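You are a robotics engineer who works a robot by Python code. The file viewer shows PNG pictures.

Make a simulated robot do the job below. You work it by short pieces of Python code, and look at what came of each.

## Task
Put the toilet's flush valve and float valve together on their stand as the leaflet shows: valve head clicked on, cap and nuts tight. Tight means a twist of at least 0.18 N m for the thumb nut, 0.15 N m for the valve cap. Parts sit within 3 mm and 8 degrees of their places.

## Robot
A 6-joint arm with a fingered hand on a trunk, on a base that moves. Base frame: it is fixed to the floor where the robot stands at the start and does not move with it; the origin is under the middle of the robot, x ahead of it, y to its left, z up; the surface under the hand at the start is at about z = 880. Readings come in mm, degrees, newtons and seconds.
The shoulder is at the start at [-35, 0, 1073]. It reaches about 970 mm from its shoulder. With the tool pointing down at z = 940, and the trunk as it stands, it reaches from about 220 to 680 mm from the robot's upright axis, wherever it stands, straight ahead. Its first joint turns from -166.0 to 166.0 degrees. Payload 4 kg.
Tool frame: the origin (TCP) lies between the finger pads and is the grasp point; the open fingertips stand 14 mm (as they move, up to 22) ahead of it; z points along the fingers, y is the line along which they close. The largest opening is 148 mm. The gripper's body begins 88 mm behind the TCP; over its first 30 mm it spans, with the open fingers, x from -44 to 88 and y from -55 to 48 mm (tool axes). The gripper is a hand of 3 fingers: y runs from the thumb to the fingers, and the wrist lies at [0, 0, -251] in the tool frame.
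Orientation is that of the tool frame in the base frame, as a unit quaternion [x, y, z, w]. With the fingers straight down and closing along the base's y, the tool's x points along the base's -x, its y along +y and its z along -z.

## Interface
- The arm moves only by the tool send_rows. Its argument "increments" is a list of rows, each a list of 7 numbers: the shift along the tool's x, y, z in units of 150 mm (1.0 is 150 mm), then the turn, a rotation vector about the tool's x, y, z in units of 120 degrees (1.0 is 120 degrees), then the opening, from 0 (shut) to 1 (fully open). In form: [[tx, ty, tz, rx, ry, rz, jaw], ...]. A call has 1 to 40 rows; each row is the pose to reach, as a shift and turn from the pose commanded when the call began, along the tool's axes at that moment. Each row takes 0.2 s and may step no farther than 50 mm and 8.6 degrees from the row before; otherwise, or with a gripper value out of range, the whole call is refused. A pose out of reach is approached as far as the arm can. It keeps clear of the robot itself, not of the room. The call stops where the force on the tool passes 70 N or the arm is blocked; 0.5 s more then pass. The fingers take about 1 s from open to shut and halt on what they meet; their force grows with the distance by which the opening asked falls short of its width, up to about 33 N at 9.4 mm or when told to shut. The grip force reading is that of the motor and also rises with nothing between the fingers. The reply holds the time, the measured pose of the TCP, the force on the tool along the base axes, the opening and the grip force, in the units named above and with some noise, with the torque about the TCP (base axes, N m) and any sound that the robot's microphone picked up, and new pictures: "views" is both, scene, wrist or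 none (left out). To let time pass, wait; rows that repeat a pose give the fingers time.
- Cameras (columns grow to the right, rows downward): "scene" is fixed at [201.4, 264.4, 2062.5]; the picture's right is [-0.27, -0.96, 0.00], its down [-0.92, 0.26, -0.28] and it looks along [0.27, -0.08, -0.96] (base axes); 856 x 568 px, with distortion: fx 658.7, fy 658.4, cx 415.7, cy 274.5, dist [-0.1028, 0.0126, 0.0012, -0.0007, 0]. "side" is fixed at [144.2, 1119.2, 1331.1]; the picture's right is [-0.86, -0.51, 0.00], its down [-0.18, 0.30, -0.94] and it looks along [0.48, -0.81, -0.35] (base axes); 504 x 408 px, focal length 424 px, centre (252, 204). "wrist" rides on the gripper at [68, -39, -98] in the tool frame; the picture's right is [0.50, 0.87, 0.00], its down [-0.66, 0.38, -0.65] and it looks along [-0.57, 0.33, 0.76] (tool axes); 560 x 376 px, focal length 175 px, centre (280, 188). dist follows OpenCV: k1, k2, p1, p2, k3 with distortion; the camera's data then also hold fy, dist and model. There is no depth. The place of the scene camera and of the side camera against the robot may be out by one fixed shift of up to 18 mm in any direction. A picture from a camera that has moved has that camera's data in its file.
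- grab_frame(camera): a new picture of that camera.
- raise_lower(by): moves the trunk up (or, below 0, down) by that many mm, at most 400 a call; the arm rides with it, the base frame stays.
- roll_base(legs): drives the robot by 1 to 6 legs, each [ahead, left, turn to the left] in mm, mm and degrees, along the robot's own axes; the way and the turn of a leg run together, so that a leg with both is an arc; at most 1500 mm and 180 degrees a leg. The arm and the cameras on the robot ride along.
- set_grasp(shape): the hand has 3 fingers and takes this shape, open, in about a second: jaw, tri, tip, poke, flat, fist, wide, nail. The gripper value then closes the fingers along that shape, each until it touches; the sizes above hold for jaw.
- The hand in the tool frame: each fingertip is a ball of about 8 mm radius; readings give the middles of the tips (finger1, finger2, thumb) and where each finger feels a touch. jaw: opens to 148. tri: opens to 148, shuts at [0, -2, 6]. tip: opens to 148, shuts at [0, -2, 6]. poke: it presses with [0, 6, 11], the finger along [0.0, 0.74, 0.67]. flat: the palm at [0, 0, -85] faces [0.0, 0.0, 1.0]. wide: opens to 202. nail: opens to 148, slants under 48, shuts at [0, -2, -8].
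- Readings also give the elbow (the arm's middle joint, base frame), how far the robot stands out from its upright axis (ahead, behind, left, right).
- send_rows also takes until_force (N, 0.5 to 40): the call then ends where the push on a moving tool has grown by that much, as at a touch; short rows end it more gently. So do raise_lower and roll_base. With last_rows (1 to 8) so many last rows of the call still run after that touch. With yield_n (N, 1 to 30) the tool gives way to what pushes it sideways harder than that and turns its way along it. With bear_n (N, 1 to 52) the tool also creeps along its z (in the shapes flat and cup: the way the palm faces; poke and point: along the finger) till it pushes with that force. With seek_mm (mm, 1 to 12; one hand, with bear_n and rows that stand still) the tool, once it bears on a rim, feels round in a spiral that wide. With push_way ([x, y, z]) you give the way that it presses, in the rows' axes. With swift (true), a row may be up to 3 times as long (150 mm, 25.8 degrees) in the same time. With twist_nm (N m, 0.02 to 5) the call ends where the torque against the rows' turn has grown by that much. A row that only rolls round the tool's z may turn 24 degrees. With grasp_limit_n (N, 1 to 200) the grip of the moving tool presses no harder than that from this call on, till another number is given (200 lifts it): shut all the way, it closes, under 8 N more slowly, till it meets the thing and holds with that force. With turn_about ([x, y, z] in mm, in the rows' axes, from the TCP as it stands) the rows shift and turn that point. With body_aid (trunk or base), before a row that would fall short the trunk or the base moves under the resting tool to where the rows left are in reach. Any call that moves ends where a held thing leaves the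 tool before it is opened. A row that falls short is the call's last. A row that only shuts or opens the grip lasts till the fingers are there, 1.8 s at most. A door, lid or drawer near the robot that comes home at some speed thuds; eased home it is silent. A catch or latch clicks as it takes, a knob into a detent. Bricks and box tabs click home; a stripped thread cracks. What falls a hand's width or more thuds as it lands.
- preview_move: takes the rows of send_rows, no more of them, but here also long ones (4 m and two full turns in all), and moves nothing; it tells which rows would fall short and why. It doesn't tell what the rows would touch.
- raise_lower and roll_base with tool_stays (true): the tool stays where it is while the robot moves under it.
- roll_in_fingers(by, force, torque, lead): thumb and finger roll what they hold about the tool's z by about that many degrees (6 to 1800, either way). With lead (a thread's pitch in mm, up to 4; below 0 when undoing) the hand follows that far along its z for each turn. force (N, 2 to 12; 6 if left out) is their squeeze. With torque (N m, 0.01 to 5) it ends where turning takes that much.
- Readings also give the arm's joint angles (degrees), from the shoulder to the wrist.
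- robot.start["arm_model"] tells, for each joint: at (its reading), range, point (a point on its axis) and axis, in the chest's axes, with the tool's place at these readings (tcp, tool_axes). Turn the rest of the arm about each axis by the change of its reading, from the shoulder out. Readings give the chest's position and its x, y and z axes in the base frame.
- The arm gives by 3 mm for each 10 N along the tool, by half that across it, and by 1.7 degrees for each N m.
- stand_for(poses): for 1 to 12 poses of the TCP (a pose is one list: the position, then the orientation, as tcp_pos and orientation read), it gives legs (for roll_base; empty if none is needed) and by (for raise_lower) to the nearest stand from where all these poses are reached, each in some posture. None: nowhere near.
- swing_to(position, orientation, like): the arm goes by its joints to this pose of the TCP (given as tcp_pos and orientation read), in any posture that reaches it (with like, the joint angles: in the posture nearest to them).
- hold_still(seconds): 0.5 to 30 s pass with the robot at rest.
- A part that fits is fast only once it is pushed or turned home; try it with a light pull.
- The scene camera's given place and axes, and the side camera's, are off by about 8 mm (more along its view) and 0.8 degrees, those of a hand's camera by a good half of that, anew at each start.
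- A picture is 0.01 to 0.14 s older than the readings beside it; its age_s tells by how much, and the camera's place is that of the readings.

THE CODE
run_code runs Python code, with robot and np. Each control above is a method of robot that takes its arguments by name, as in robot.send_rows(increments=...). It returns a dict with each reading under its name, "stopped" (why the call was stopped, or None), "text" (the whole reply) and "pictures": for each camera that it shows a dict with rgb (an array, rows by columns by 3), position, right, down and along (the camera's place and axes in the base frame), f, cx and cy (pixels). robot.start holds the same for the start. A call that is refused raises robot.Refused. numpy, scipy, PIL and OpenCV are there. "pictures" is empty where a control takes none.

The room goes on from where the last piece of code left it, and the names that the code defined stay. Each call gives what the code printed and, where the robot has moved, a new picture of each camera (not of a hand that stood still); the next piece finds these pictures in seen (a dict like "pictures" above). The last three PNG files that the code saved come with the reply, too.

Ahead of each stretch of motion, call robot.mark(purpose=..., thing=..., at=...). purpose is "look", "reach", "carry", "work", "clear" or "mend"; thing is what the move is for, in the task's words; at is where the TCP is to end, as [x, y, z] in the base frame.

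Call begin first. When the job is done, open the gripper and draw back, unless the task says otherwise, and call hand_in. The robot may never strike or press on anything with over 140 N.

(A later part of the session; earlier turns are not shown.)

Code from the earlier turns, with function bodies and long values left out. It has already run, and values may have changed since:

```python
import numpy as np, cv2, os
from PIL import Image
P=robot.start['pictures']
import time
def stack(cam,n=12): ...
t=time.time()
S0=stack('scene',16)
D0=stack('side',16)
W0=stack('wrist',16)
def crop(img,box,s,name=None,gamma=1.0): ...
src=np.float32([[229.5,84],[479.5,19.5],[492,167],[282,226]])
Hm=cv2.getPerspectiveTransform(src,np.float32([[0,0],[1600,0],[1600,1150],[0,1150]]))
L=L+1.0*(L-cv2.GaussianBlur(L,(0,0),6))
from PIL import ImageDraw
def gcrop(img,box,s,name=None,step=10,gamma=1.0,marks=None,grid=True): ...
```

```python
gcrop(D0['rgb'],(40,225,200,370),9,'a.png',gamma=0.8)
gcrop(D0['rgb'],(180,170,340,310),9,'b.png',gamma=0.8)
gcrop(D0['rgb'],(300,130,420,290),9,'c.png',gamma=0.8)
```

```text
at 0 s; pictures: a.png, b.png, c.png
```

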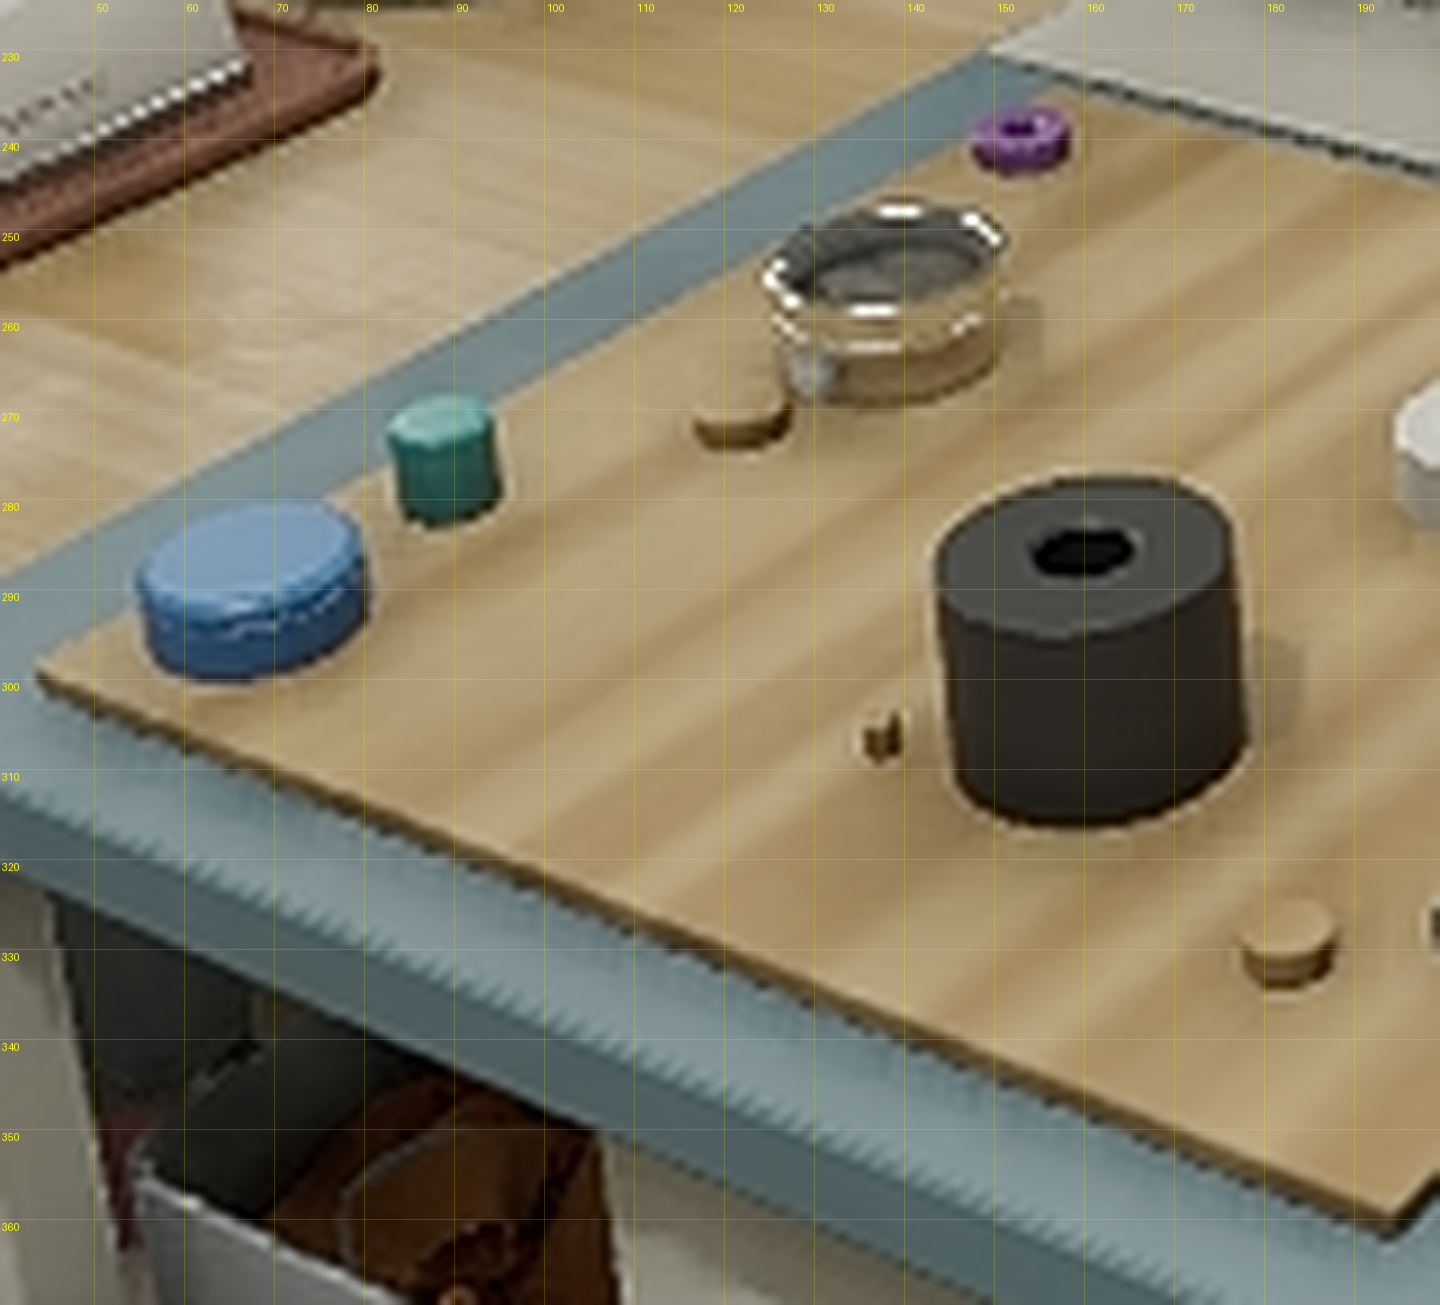

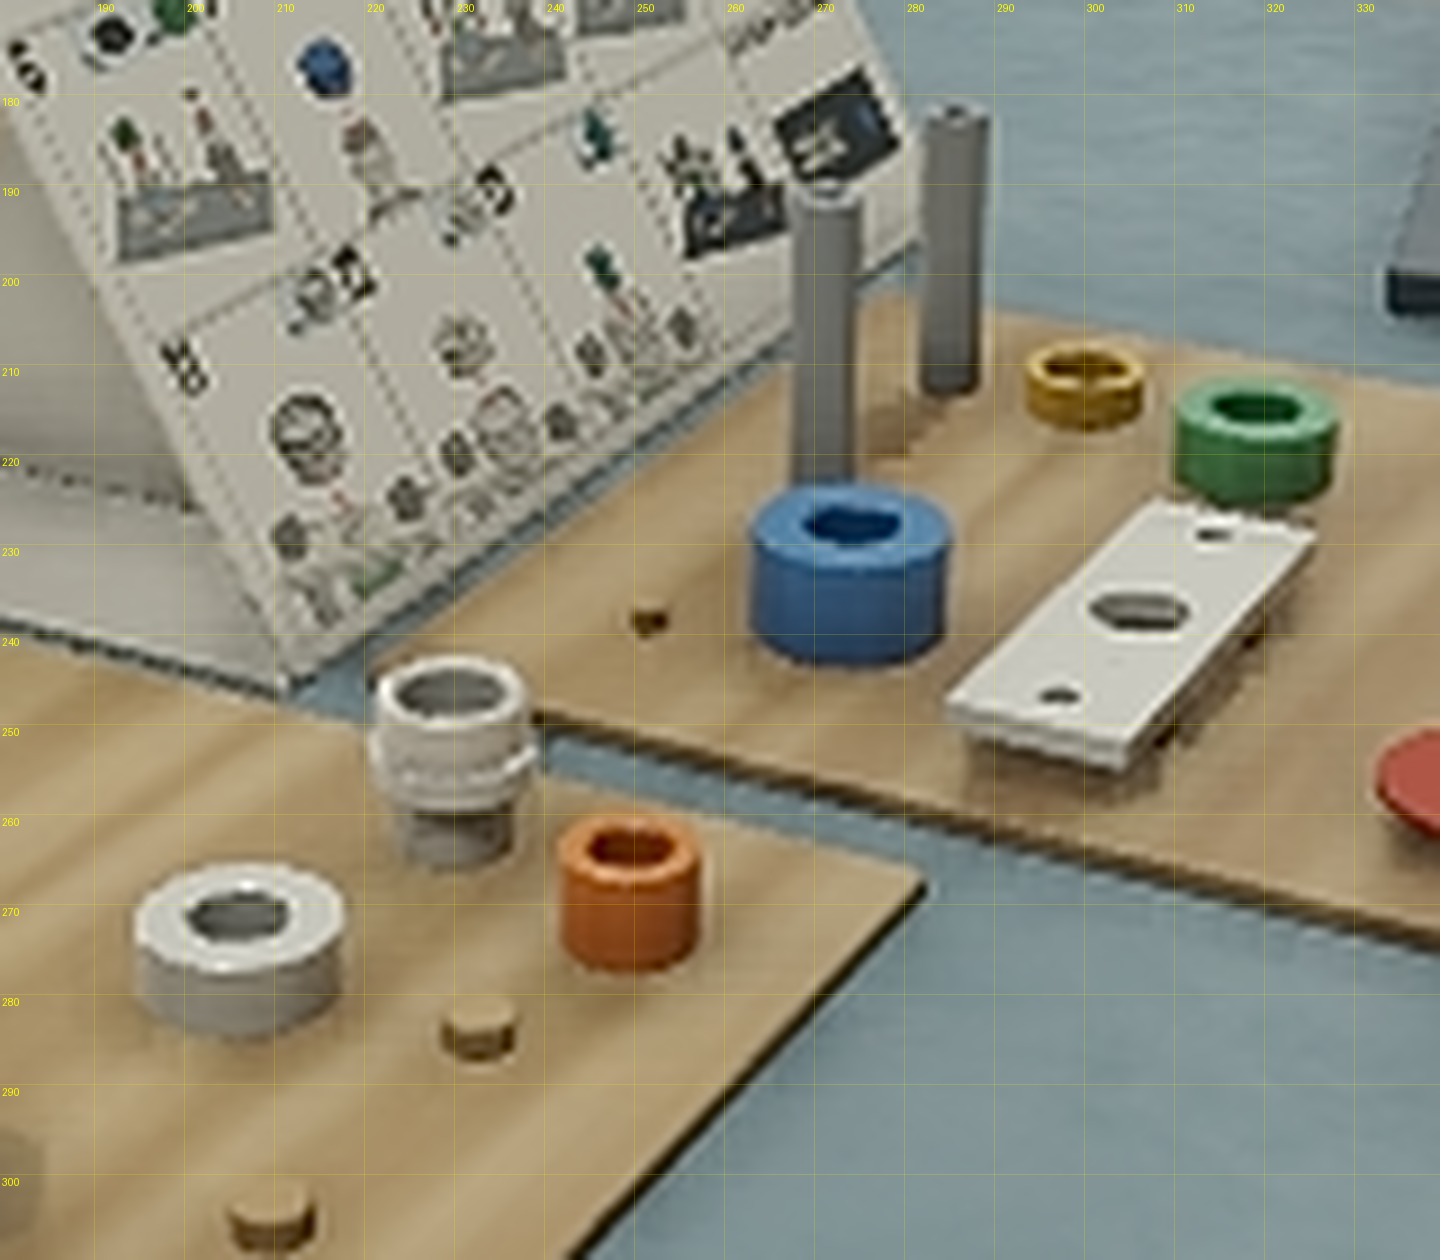

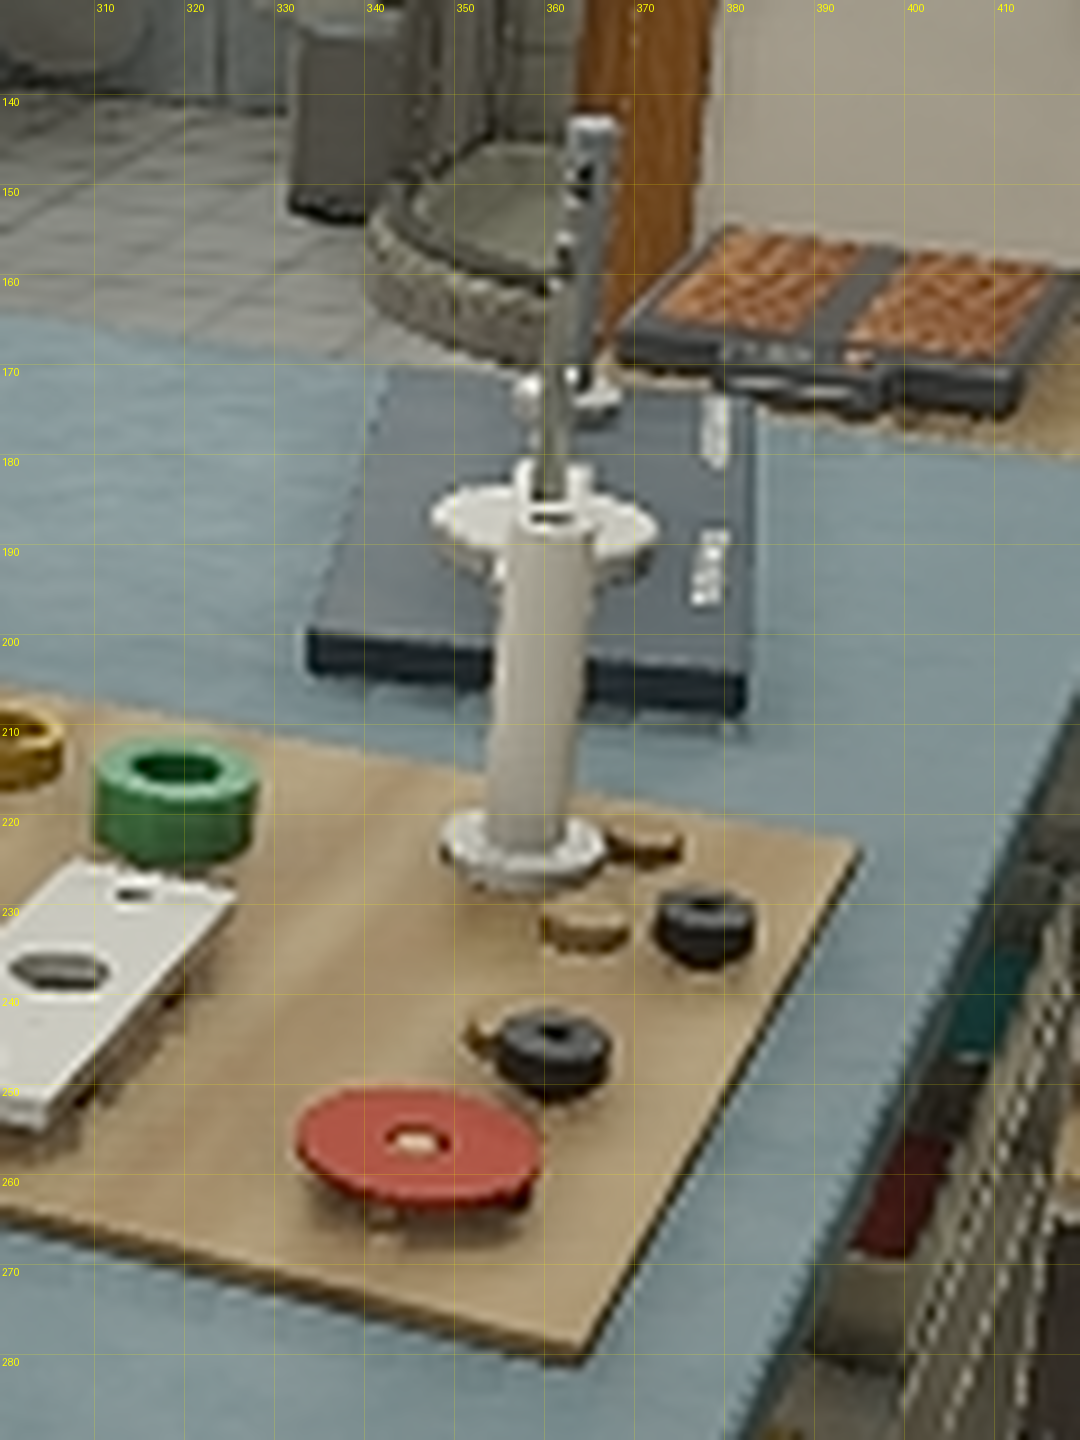

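```python
from scipy.spatial.transform import Rotation as Rot
from scipy.optimize import least_squares
def z2p(X,Y,x0,y0,s): return (X/s-0.5+x0,Y/s-0.5+y0)
obs=[]
def add(view,box,s,d):
    for k,(X,Y) in d.items(): obs.append((view,k,np.array(z2p(X,Y,box[0],box[1],s))))
add('S',(90,150),6,dict(purple=(878,136),bezel=(592,330),teal=(277,306),cap=(128,369),bfloat=(340,828),wring=(761,788),head=(1003,715),orange=(993,930),dia=(416,1194),p1=(829,968),p2=(574,1044),p3=(320,1120),p4=(476,366),LB1=(38,331),LB2=(220,1337),LB3=(1243,1031)))
add('S',(285,180),6,dict(slA=(553,216),slB=(849,131),yellow=(894,349),green=(880,553),blue=(352,500),hL=(279,796),hC=(457,743),hR=(634,690),c1=(210,735),c2=(659,602),c3=(705,749),c4=(252,887),red=(442,1116),nutA=(667,1102),nutB=(998,1056),tube=(1093,757),RB1=(32,305),RB2=(998,30),RB4=(318,1355)))
add('S',(500,160),7,dict(riser=(1188,187),rodR=(849,364),ST1=(85,592),ST2=(1047,70),ST3=(1331,475)))
add('D',(40,225),9,dict(purple=(1020,129),bezel=(885,260),teal=(441,418),cap=(250,552),bfloat=(1083,552),LB1=(36,676),LB2=(1390,1215),p3=(1289,928),p4=(741,405)))
add('D',(180,170),9,dict(head=(451,691),orange=(631,847),wring=(238,916),p1=(478,1016),p2=(271,1203),LB3=(922,876),blue=(851,524),slA=(826,191),slB=(955,113),yellow=(1084,367),green=(1256,408),hL=(1059,696),hC=(1139,611),hR=(1213,535),c1=(946,701),c2=(1160,500),c3=(1316,535),c4=(1123,742)))
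add('D',(300,130),9,dict(red=(417,1141),nutA=(554,1032),nutB=(705,905),tube=(551,517),riser=(593,123),RB4=(578,1348),RB3=(858,847),ST1=(306,628),ST4=(747,675),ST2=(392,368)))
add('D',(30,130),4,dict(dia=(707,786)))
add('W0',(0,10),4,dict(nutB=(1160,424),nutA=(1285,523),red=(1350,580),tube=(1031,555),green=(1029,625),yellow=(965,670),slB=(927,785),slA=(1049,826),blue=(1174,762),hR=(1150,652),hC=(1217,680),hL=(1280,708),RB3=(1004,275),RB4=(1465,542),RB2=(848,717),orange=(1368,805),head=(1308,853),wring=(1369,862),bfloat=(1461,932),dia=(1541,841),LB3=(1338,726),rodR=(248,420),ST4=(782,285),ST1=(786,526),ST2=(182,380)))
class Cam:
    def __init__(s,p=None,**k):
        if p is not None:
            s.C=np.array(p['position'],float); R=np.array([p['right'],p['down'],p['along']],float)
            u,_,vt=np.linalg.svd(R); s.R=u@vt
            s.f=p['f']; s.fy=p.get('fy',p['f']); s.cx=p['cx']; s.cy=p['cy']; s.dist=p.get('dist',None)
            if s.dist is None: s.cx-=0.5; s.cy-=0.5
        s.__dict__.update(k)
    def copy(s,**k):
        c=Cam(); c.__dict__.update(s.__dict__); c.__dict__.update(k); return c
    def adj(s,d):  # d: shift (cam axes, mm), rot (cam axes, deg)
        return s.copy(C=s.C+s.R.T@d[:3],R=Rot.from_rotvec(np.radians(d[3:6])).as_matrix()@s.R)
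    def proj(s,X):
        X=np.asarray(X,float); q=(X-s.C)@s.R.T
        x=q[...,0]/q[...,2]; y=q[...,1]/q[...,2]
        if s.dist is not None:
            k1,k2,p1,p2,k3=s.dist; r2=x*x+y*y; g=1+k1*r2+k2*r2*r2+k3*r2**3
            x,y=x*g+2*p1*x*y+p2*(r2+2*x*x), y*g+p1*(r2+2*y*y)+2*p2*x*y
        return np.stack([s.f*x+s.cx,s.fy*y+s.cy],-1)
    def ray(s,uv):
        x=(uv[0]-s.cx)/s.f; y=(uv[1]-s.cy)/s.fy
        if s.dist is not None:
            x,y=cv2.undistortPoints(np.array([[[x,y]]]),np.eye(3),np.array(s.dist))[0,0]
        d=s.R.T@np.array([x,y,1.]); return d/np.linalg.norm(d)
    def atz(s,uv,z):
        d=s.ray(uv); return s.C+d*(z-s.C[2])/d[2]
cS0,cD0,cW0=Cam(S0),Cam(D0),Cam(W0)
names=sorted({k for v,k,_ in obs if sum(1 for o in obs if o[1]==k)>1})
def tri(rs):
    A=np.zeros((3,3));b=np.zeros(3)
    for C,d in rs: M=np.eye(3)-np.outer(d,d);A+=M;b+=M@C
    return np.linalg.solve(A,b)
cams0={'S':cS0,'D':cD0,'W0':cW0}
X0=np.array([tri([(cams0[v].C,cams0[v].ray(u)) for v,k,u in obs if k==n]) for n in names])
def res(p):
    cs={'S':cS0.adj(p[:6]),'D':cD0.adj(p[6:12]),'W0':cW0.adj(p[12:18])}
    X=dict(zip(names,p[18:].reshape(-1,3)))
    r=[(cs[v].proj(X[k])-u)/0.3 for v,k,u in obs if k in X]
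    r+= [p[:3]/12,p[3:6]/0.6,p[6:9]/12,p[9:12]/0.6,p[12:15]/3,p[15:18]/0.35]
    zb=np.array([X[k][2] for k in ['LB1','LB2','LB3','RB2','RB3','RB4']]); r.append((zb-zb.mean())/0.3)
    return np.concatenate(r)
o=least_squares(res,np.r_[np.zeros(18),X0.ravel()],loss='soft_l1')
print(np.round(o.x[:18].reshape(3,6),2),o.cost)
X=dict(zip(names,o.x[18:].reshape(-1,3)))
for k in names: print(k,np.round(X[k],1))
cS,cD=cS0.adj(o.x[:6]),cD0.adj(o.x[6:12])
```

```text
[[-1.66 -5.68  3.55  0.16 -0.19  1.09]
 [-6.72  0.47  1.19  0.53 -0.13 -0.05]
 [ 0.25 -0.42 -0.59  0.29  0.43  0.32]] 25.545553146956358
LB1 [829.5 738.2 882.5]
LB2 [487.7 723.3 882.6]
LB3 [501.9 401.3 882.5]
RB2 [691.9  55.7 882.6]
RB3 [349.4  42.3 882.5]
RB4 [336.  363.1 882.5]
ST1 [541.9 -20.9 893.9]
ST2 [ 622.3 -332.5  892.8]
ST4 [407.6 -53.  893.5]
bezel [768.4 551.9 910.7]
bfloat [619.6 647.3 929.3]
blue [579.  292.5 913.9]
c1 [521.4 351.1 901.7]
c2 [527.3 209.7 901.7]
c3 [479.8 207.7 900.9]
c4 [473.3 349.3 901.9]
cap [799.7 703.7 901.9]
dia [514.3 655.2 889.3]
green [524.6 140.9 905.2]
hC [500.4 279.7 902.3]
hL [497.8 335.3 902.5]
hR [503.  224.1 902.1]
head [604.9 446.4 924.1]
nutA [379.4 245.4 900.5]
nutB [367.7 147.5 900.4]
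orange [544.6 464.7 907.8]
p1 [551.  519.  890.3]
p2 [547.6 599.7 890.4]
p3 [543.8 680.1 891. ]
p4 [774.6 595.  891.5]
purple [819.5 454.4 892.7]
red [392.6 310.6 895.5]
riser [ 541.3 -296.2 1010.6]
rodR [ 514.8 -189.8 1020.6]
slA [629.3 214.2 975.5]
slB [634.1 122.9 973.2]
teal [805.2 651.  906.6]
tube [429.9 107.9 989.2]
wring [608.7 526.9 901.9]
yellow [589.6 118.6 897.3]
at 0 s; pictures: none, as the robot has not moved
```

```python
def Rdown(yaw):  # tool down, yaw deg about base z from start orientation
    return Rot.from_euler('z',yaw,degrees=True)*Rot.from_quat([0,1,0,0])
def pose(p,yaw=0): return [float(v) for v in p]+[float(v) for v in Rdown(yaw).as_quat()]
def sf(ps):
    r=robot.stand_for(poses=ps); return r['text']
riser=[541,-296,1080]; riserlo=[541,-296,940]
for k in ['orange','bfloat','head','purple','dia','cap','teal','bezel','wring','red','slA']:
    print(k,'| alone:',sf([pose(X[k]),pose(X[k]+[0,0,80])]),'| with riser:',sf([pose(X[k]),pose(X[k]+[0,0,80]),pose(riser),pose(riserlo)]))
print(sf([pose(riser),pose(riserlo)]))
for uv in [(490,475),(565,455),(470,485)]: print(cS.atz(uv,100),cS.atz(uv,200))
for uv in [(140,487),(736,300),(400,412),(619,42),(85,188)]: print('table',cS.atz(uv,878))
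```

```text
orange | alone: legs: [[0.0, 450.0, 0.0]]
by: 0.0 | with riser: legs: None
by: None
bfloat | alone: legs: [[300.0, 1050.0, 0.0]]
by: 0.0 | with riser: legs: None
by: None
head | alone: legs: [[0.0, 375.0, 0.0]]
by: 0.0 | with riser: legs: None
by: None
purple | alone: legs: [[900.0, 1050.0, 0.0]]
by: 0.0 | with riser: legs: None
by: None
dia | alone: legs: [[0.0, 525.0, 0.0]]
by: 0.0 | with riser: legs: None
by: None
cap | alone: legs: [[450.0, 1050.0, 0.0]]
by: 0.0 | with riser: legs: None
by: None
teal | alone: legs: [[450.0, 1050.0, 0.0]]
by: 0.0 | with riser: legs: None
by: None
bezel | alone: legs: [[600.0, 1050.0, 0.0]]
by: 0.0 | with riser: legs: None
by: None
wring | alone: legs: [[450.0, 1050.0, 0.0]]
by: 0.0 | with riser: legs: None
by: None
red | alone: legs: []
by: 0.0 | with riser: legs: [[0.0, -75.0, 0.0]]
by: 0.0
slA | alone: legs: [[0.0, 75.0, 0.0], [0.0, 0.0, -90.0]]
by: 0.0 | with riser: legs: None
by: None
legs: [[0.0, -225.0, 0.0]]
by: 0.0
[114.07062389  50.45079171 100.        ] [118.86401699  61.35450638 200.        ]
[ 110.1311033  -176.91585379  100.        ] [ 115.1254233  -154.41578601  200.        ]
[102.3037409  113.74950809 100.        ] [107.69727889 121.4248061  200.        ]
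table [282.73698079 732.4312772  878.        ]
table [ 331.18004913 -409.87509896  878.        ]
table [296.5247555 259.0984966 878.       ]
table [ 925.87725822 -387.20665255  878.        ]
table [874.54718093 758.10493462 878.        ]
at 0 s; pictures: scene, wrist, side
```

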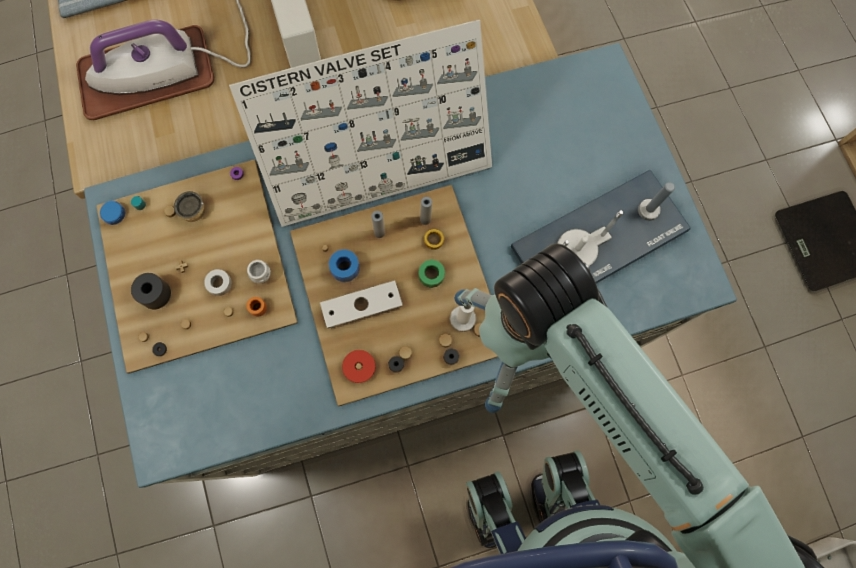

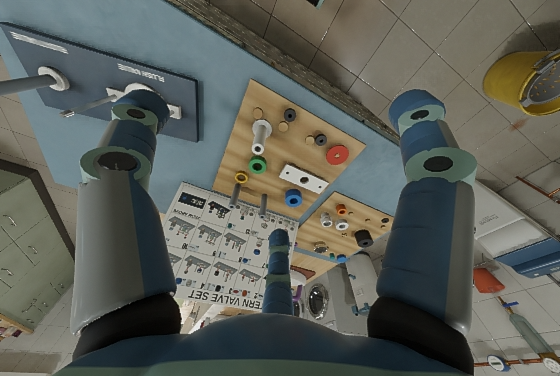

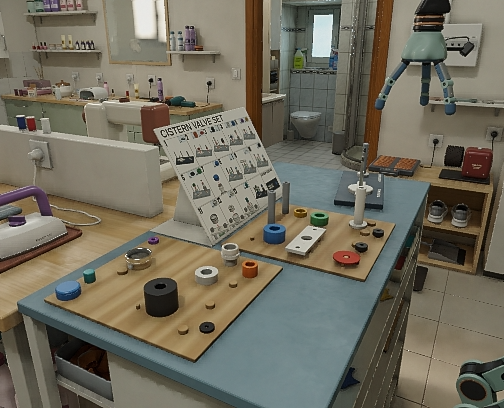

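```python
gcrop(S0['rgb'],(400,380,856,568),3.4,'a.png',step=20,gamma=0.7)
gcrop(D0['rgb'],(300,180,504,408),6,'b.png',step=20,gamma=0.7)
gcrop(W0['rgb'],(0,0,560,376),2.8,'c.png',step=50,gamma=0.7,grid=False)
print(tri([(cS.C,cS.ray((488,495))),(cD.C,cD.ray((478,388)))]))
```

```text
[ 88.63457962 112.28598503 514.90665836]
at 0 s; pictures: a.png, b.png, c.png
```

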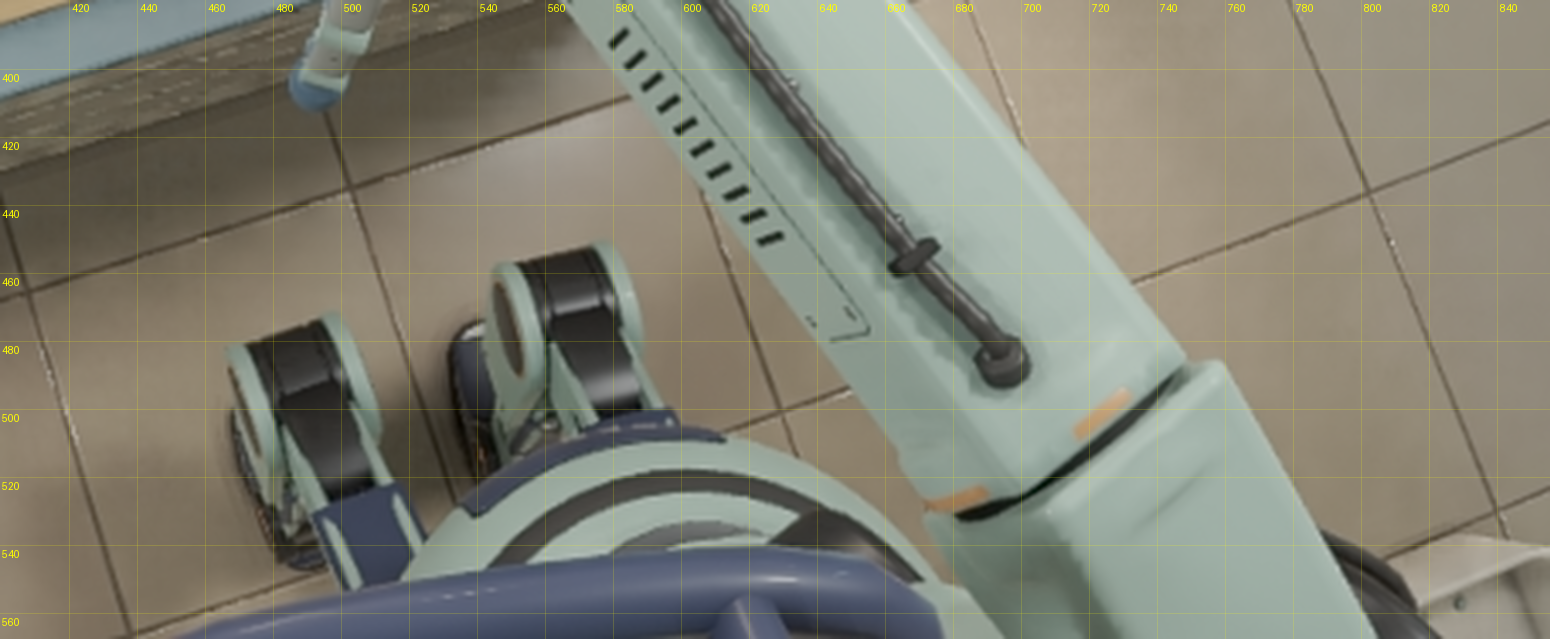

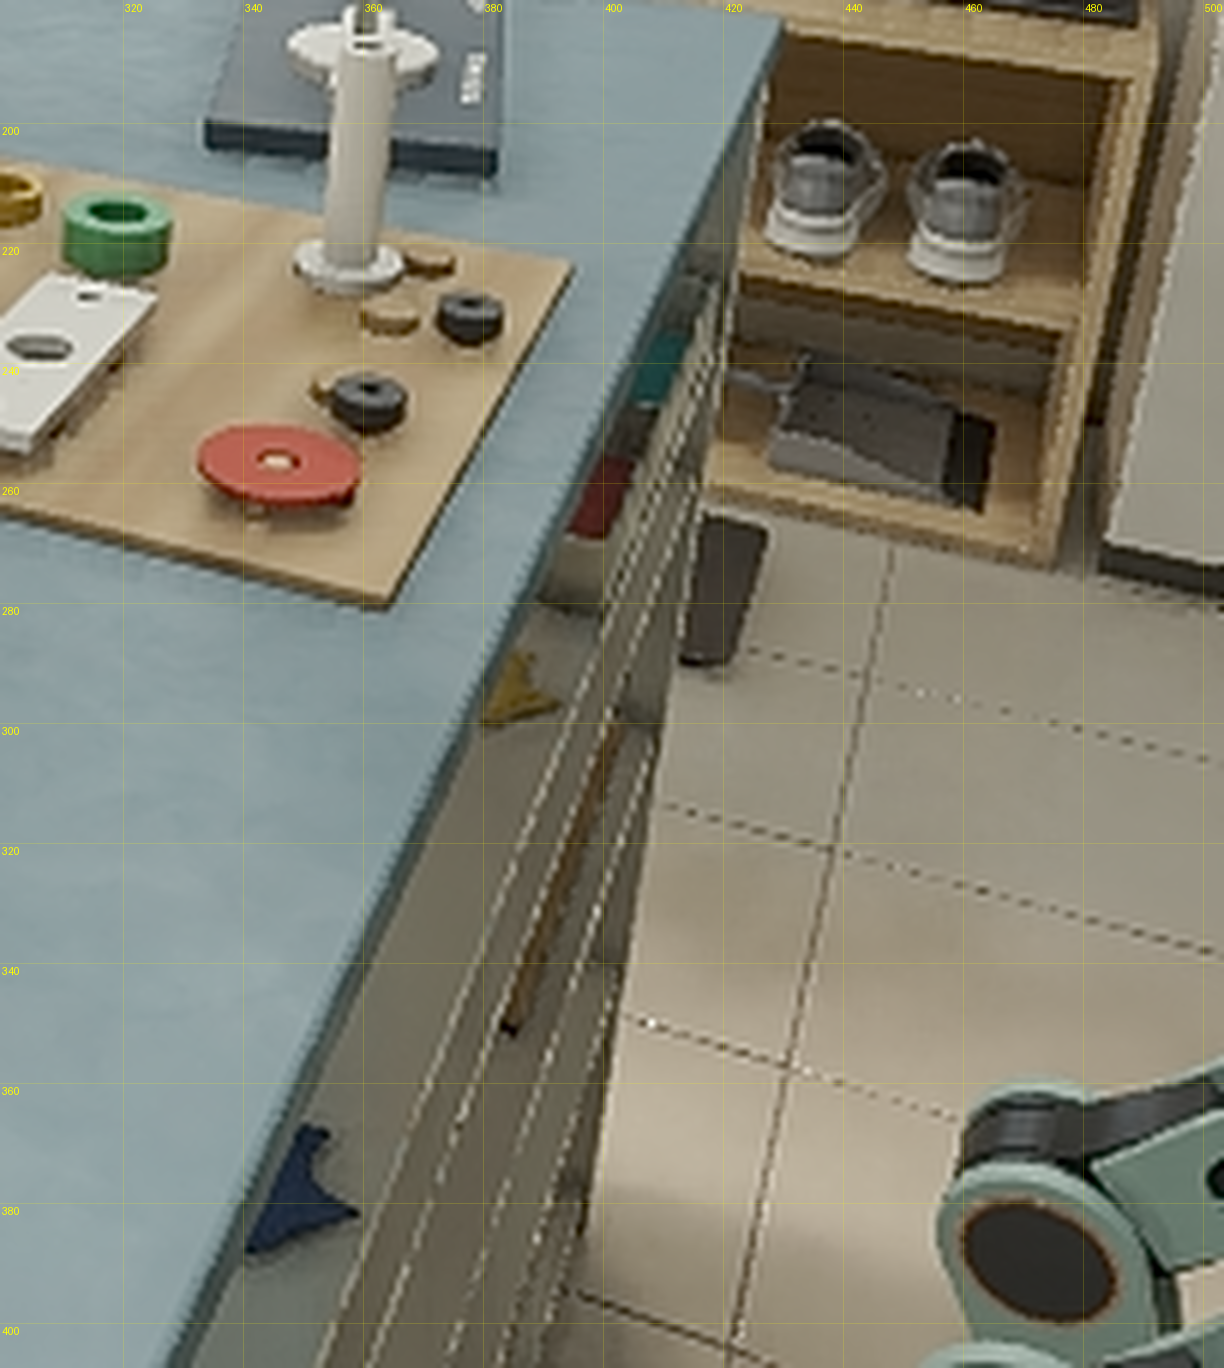

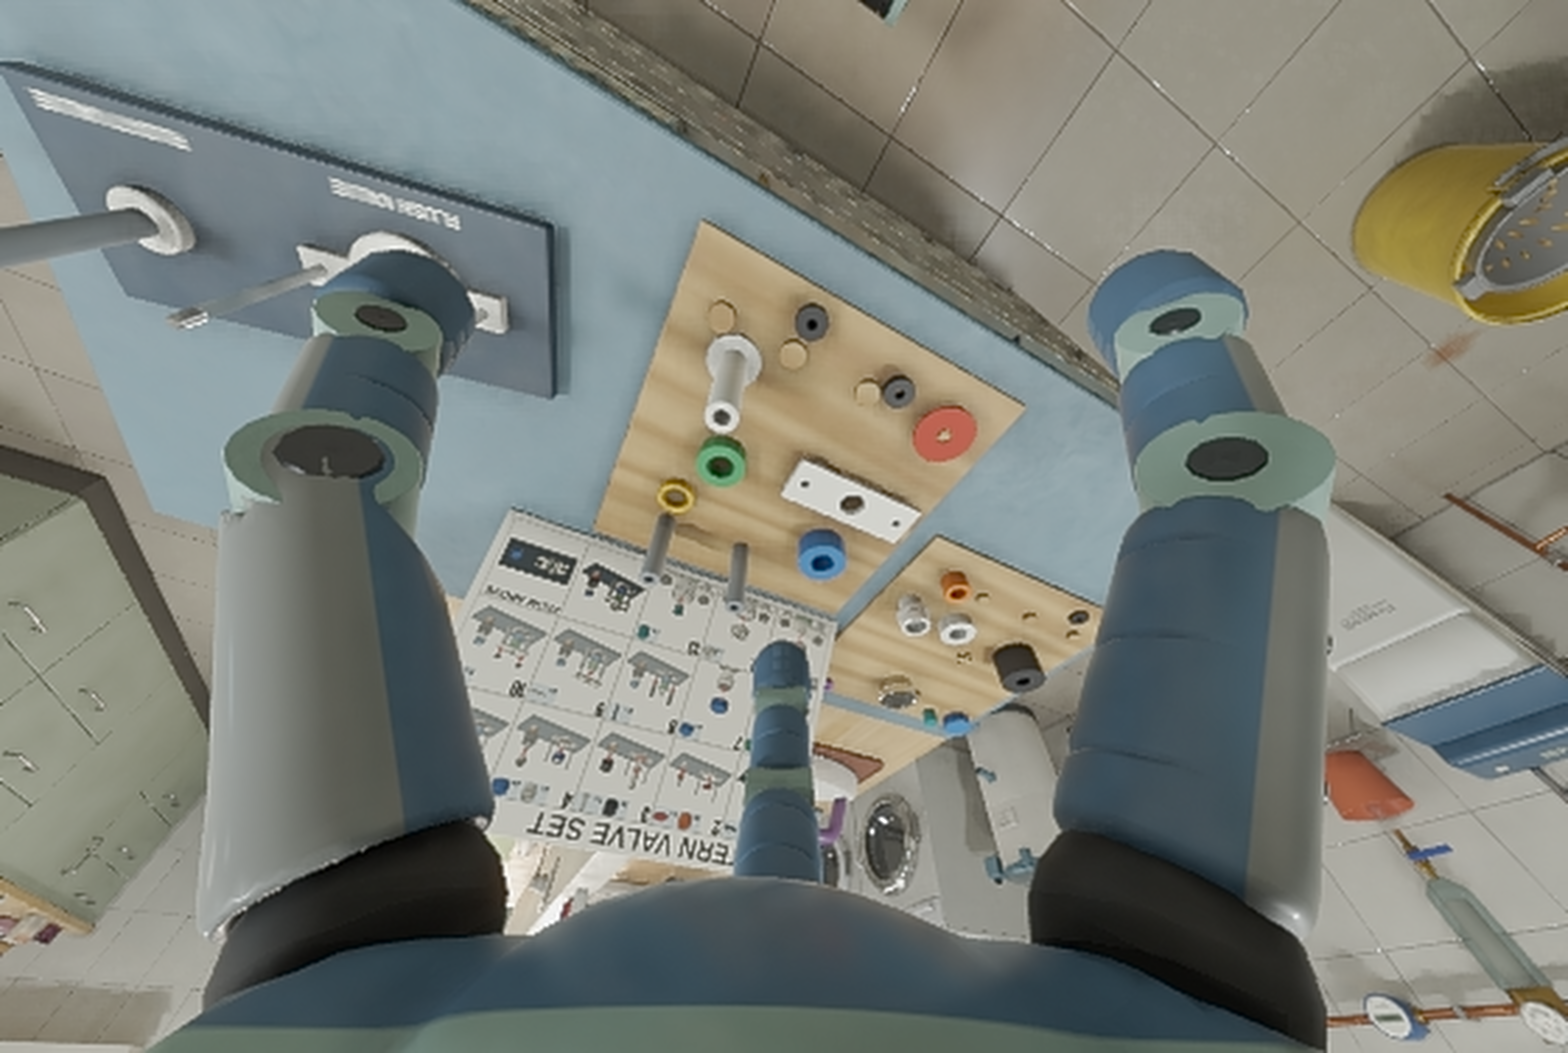

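```python
cW=cW0.adj(o.x[12:18])
for uv in [(1355,230),(1420,150),(1450,300),(1400,280)]: print('bucket',cW.atz(np.array(uv)/2.8,0))
for uv in [(1480,320),(1455,280),(1530,160)]: print('bucket top',cW.atz(np.array(uv)/2.8,300))
print('knee front',cS.atz((482,476),515),cS.atz((562,455),515))
for z in (800,900,1000): print('torso',z,cS.atz((575,508),z),cS.atz((545,520),z))
print('cabinet foot',[cS.atz(uv,0) for uv in [(400,430),(500,405),(200,480)]])
st=robot.start
def rows_to(p,R,p0=None,R0=None,jaw=1):
    d=R0.inv().apply(np.array(p)-p0); rv=np.degrees((R0.inv()*R).as_rotvec())
    return [*(d/150),*(rv/120),jaw]
p0=np.array(st['tcp_pos']);R0=Rot.from_quat(st['orientation'])
for x in (670,690,710,740,770,800,830):
    r=robot.preview_move(increments=[rows_to([x,0,895],R0,p0,R0)])
    print(x,r['text'])
```

```text
bucket [-190.67206358 1303.69176272    0.        ]
bucket [-328.88011369 1251.55026338    0.        ]
bucket [-234.34374388 1682.05443059    0.        ]
bucket [-193.59733347 1519.91920171    0.        ]
bucket top [-133.99509101 1406.40894921  300.        ]
bucket top [-140.0904605  1272.15175802  300.        ]
bucket top [-276.0294807  1147.15230259  300.        ]
knee front [136.61689178 113.88389025 515.        ] [132.72149031 -76.82403655 515.        ]
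torso 800 [ 48.73826487  -8.47280065 800.        ] [ 43.54484931  51.53924826 800.        ]
torso 900 [ 61.37556801  13.1592726  900.        ] [ 56.59410802  68.41100574 900.        ]
torso 1000 [  74.01287115   34.79134586 1000.        ] [  69.64336674   85.28276322 1000.        ]
cabinet foot [array([309.34719665, 268.92950081,   0.        ]), array([303.26376518, -49.44294579,   0.        ]), array([314.87311583, 894.7314095 ,   0.        ])]
670 every row is in reach
fingertips at the last pose, as now bent (base frame): [[598.0, 41.0, 889.0], [740.0, 41.0, 889.0], [669.0, -82.0, 889.0]]
690 would fall short: row 1 (row 1: the arm is stretched; short by 5.0 mm and 0.0 degrees; the last pose is in reach with the trunk moved by 50.0 mm; with body_aid the robot looks for a place from which the rows are in reach)
fingertips at the last pose, as now bent (base frame): [[618.0, 41.0, 889.0], [760.0, 41.0, 889.0], [689.0, -82.0, 889.0]]
710 would fall short: row 1 (row 1: the arm is stretched; short by 32.0 mm and 0.0 degrees; no clear posture reaches the last pose from here; it does with the base 100.0 mm ahead and 0.0 to the left; it does with the tool turned by [21.0, -21.0, 0.0] degrees about the base axes; with body_aid the robot looks for a place from which the rows are in reach)
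fingertips at the last pose, as now bent (base frame): [[638.0, 41.0, 889.0], [780.0, 41.0, 889.0], [709.0, -82.0, 889.0]]
740 would fall short: row 1 (row 1: the arm is stretched; short by 75.0 mm and 0.0 degrees; no clear posture reaches the last pose from here; it does with the base 200.0 mm ahead and 0.0 to the left; it does with the tool turned by [0.0, -30.0, 0.0] degrees about the base axes; with body_aid the robot looks for a place from which the rows are in reach)
fingertips at the last pose, as now bent (base frame): [[668.0, 41.0, 889.0], [810.0, 41.0, 889.0], [739.0, -82.0, 889.0]]
770 would fall short: row 1 (row 1: the arm is stretched; short by 113.0 mm and 0.0 degrees; no clear posture reaches the last pose from here; it does with the base 200.0 mm ahead and 0.0 to the left; with body_aid the robot looks for a place from which the rows are in reach)
fingertips at the last pose, as now bent (base frame): [[698.0, 41.0, 889.0], [840.0, 41.0, 889.0], [769.0, -82.0, 889.0]]
800 would fall short: row 1 (row 1: the arm is stretched; short by 153.0 mm and 0.0 degrees; no clear posture reaches the last pose from here; it does with the base 200.0 mm ahead and 0.0 to the left; with body_aid the robot looks for a place from which the rows are in reach)
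fingertips at the last pose, as now bent (base frame): [[728.0, 41.0, 889.0], [870.0, 41.0, 889.0], [799.0, -82.0, 889.0]]
830 would fall short: row 1 (row 1: the arm is stretched; short by 191.0 mm and 0.0 degrees; no clear posture reaches the last pose from here; it does with the base 200.0 mm ahead and 0.0 to the left; with body_aid the robot looks for a place from which the rows are in reach)
fingertips at the last pose, as now bent (base frame): [[758.0, 41.0, 889.0], [900.0, 41.0, 889.0], [829.0, -82.0, 889.0]]
at 0 s; pictures: scene, wrist, side
```

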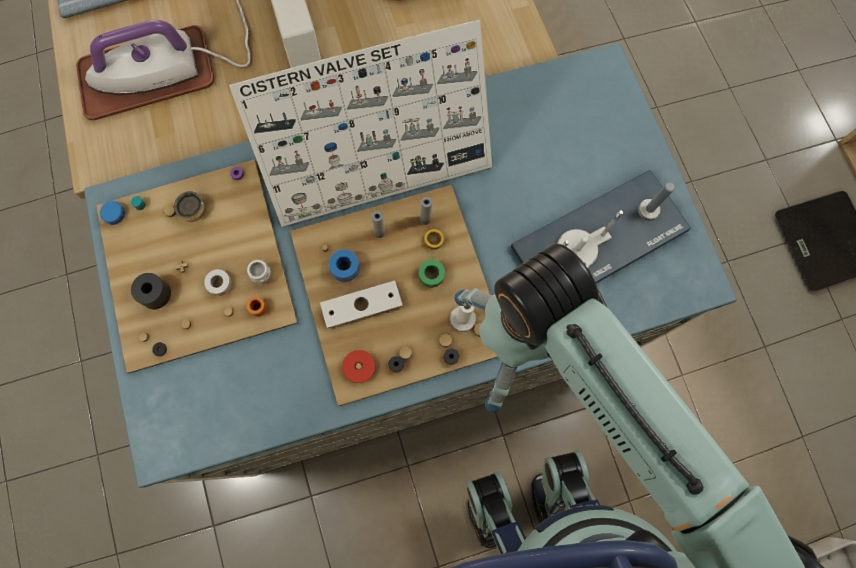

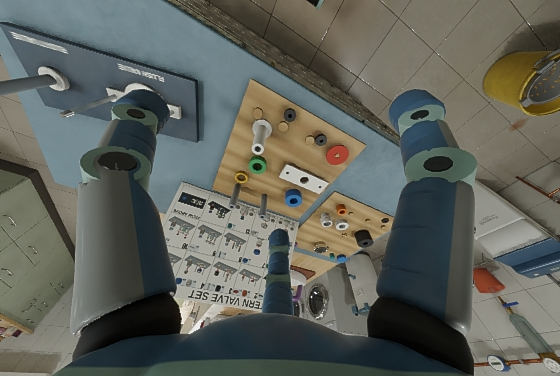

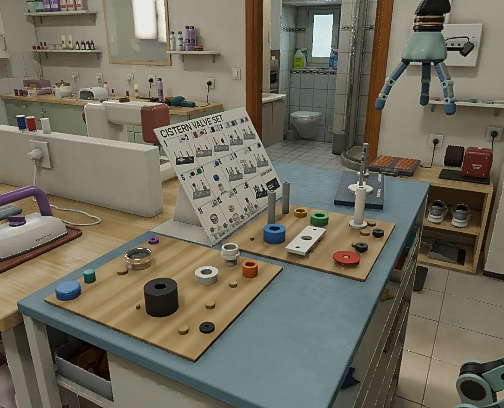

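```python
LOG=[]; VIEWS={}
class G: pass
g=G(); g.r=robot.start; g.P=np.array(robot.start['tcp_pos']); g.R=Rot.from_quat(robot.start['orientation']); g.jaw=1.0
def yaw_of(R):
    m=(R*Rot.from_quat([0,1,0,0]).inv()).as_euler('zyx',degrees=True); return m
def brief(r):
    R=Rot.from_quat(r['orientation'])
    s=f"t={r['time']} p={r['tcp_pos']} ypr={np.round(yaw_of(R),2).tolist()} F={r['ft_force']} T={r['wrist_torque']} w={r['width']} gf={r['gripper_force']} stop={r['stopped']}"
    known={'stopped','text','time','tcp_pos','orientation','ft_force','wrist_torque','width','gripper_force','shape','fingertips','joint angles','elbow','trunk travel left (down, up)','robot x, y, heading','stands out','chest position','chest axes','pictures'}
    print(s); print('   tips',r['fingertips'],'j',r['joint angles'],{k:v for k,v in r.items() if k not in known})
    extra=[l for l in r['text'].split('\n') if l.split(':')[0] not in r]
    if extra: print('   ',extra)
def upd(r,sync=False):
    g.r=r; LOG.append({k:v for k,v in r.items() if k!='pictures'})
    if sync: g.P=np.array(r['tcp_pos']); g.R=Rot.from_quat(r['orientation'])
    return r
r=robot.grab_frame(camera='wrist'); print(r.keys()); print(r['text'])
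robot.mark(purpose='reach',thing='orange collar of the float valve',at=[545,465,908])
r=upd(robot.raise_lower(by=70),True); print(r['text'])
```

```text
dict_keys(['stopped', 'text', 'taken', 'pictures'])
taken
time: 1.4
tcp_pos: [329.0, 102.4, 1273.1]
orientation: [0.0, 1.0, 0.0, 0.0]
ft_force: [-0.3, 0.1, 0.9]
wrist_torque: [-0.03, 0.0, 0.01]
width: 148.0
gripper_force: 0.0
shape: jaw
fingertips: [[71.3, 41.4, 6.3], [-70.7, 40.9, 5.2], [-0.2, -82.0, 5.4]]
joint angles: [-18.5, -9.5, 0.0, 100.2, -1.9, 83.5, -71.4]
elbow: [0.8, -8.4, 1522.1]
trunk travel left (down, up): [-295.0, 22.0]
robot x, y, heading: [-2.6, -0.1, 0.1]
stands out: [412.0, 260.0, 345.0, 260.0]
chest position: [-47.3, 0.6, 1150.6]
chest axes: [[0.9944, 0.0, -0.1054], [0.0, 1.0, -0.0001], [0.1054, 0.0001, 0.9944]]
at 1 s; pictures: scene, wrist, side
```

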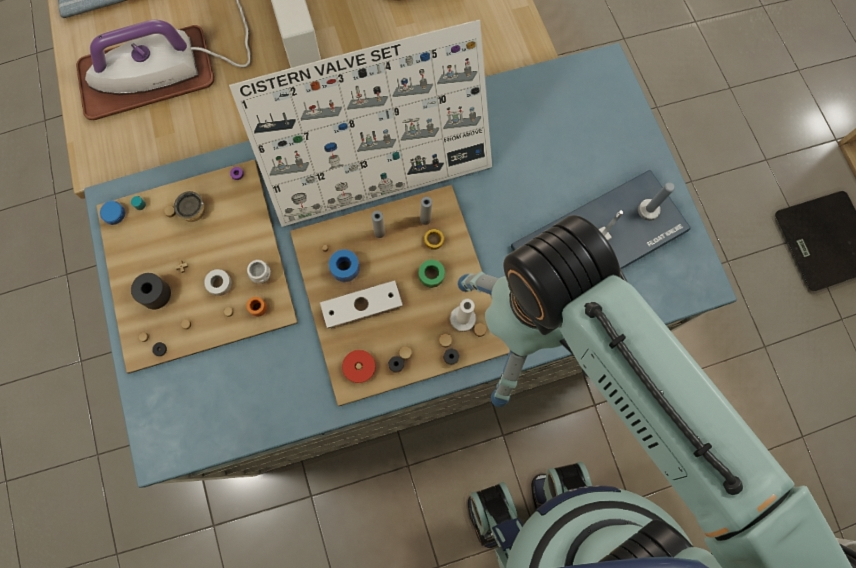

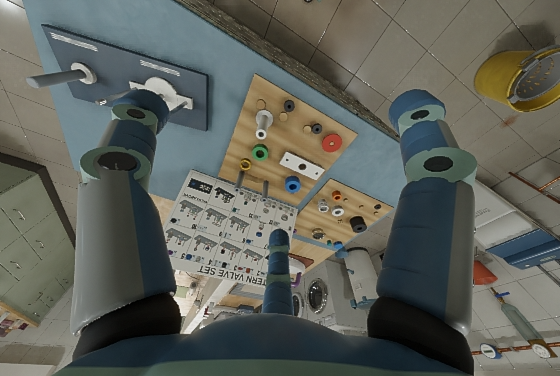

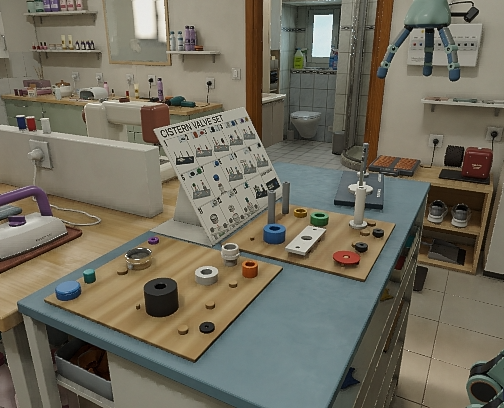

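```python
def stack(cam,n=8):
    fr=[];Cs=[];Rs=[]
    for i in range(n):
        p=robot.grab_frame(camera=cam)['pictures'][cam]
        fr.append(p['rgb'].astype(np.float32)); Cs.append(p['position']); Rs.append([p['right'],p['down'],p['along']])
    q=dict(p); q['rgb']=np.mean(fr,0); q['position']=np.mean(Cs,0); q['right'],q['down'],q['along']=np.mean(Rs,0); q['Cs']=np.array(Cs)
    return q
def snap(name,cams=('wrist',),n=8):
    for c in cams:
        q=stack(c,n if c=='wrist' else 3); q['cam']=c; q['r']={k:v for k,v in g.r.items() if k!='pictures'}
        VIEWS[name+'_'+c[:2]]=q
    return VIEWS[name+'_'+cams[0][:2]]
for k,q,c in (('v0_wr',W0,'wrist'),('v0_sc',S0,'scene'),('v0_si',D0,'side')):
    q.pop('frames',None); q['cam']=c; q['r']={k:v for k,v in robot.start.items() if k!='pictures'}; VIEWS[k]=q
q=snap('v1',('wrist','scene','side')); print(q['Cs'],q['right'],q['along'])
gcrop(VIEWS['v1_sc']['rgb'],(420,380,720,568),4.5,'a.png',step=20,gamma=0.7)
gcrop(VIEWS['v1_si']['rgb'],(360,0,504,100),8,'b.png',step=10,gamma=0.8)
print(cS.atz((484,488),540),cS.atz((565,467),540), cS.atz((570,488),900))
```

```text
[[ 259.7   62.6 1370.2]
 [ 259.7   62.6 1370.2]
 [ 259.7   62.6 1370.2]
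 [ 259.7   62.6 1370.2]
 [ 259.7   62.6 1370.2]
 [ 259.7   62.6 1370.2]
 [ 259.7   62.6 1370.2]
 [ 259.7   62.6 1370.2]] [-0.4986  0.8669 -0.0013] [ 0.5676  0.3254 -0.7562]
[111.63177836 119.18153849 540.        ] [106.91093713 -69.89340535 540.        ] [ 95.16070469  11.46440907 900.        ]
at 1 s; pictures: a.png, b.png
```

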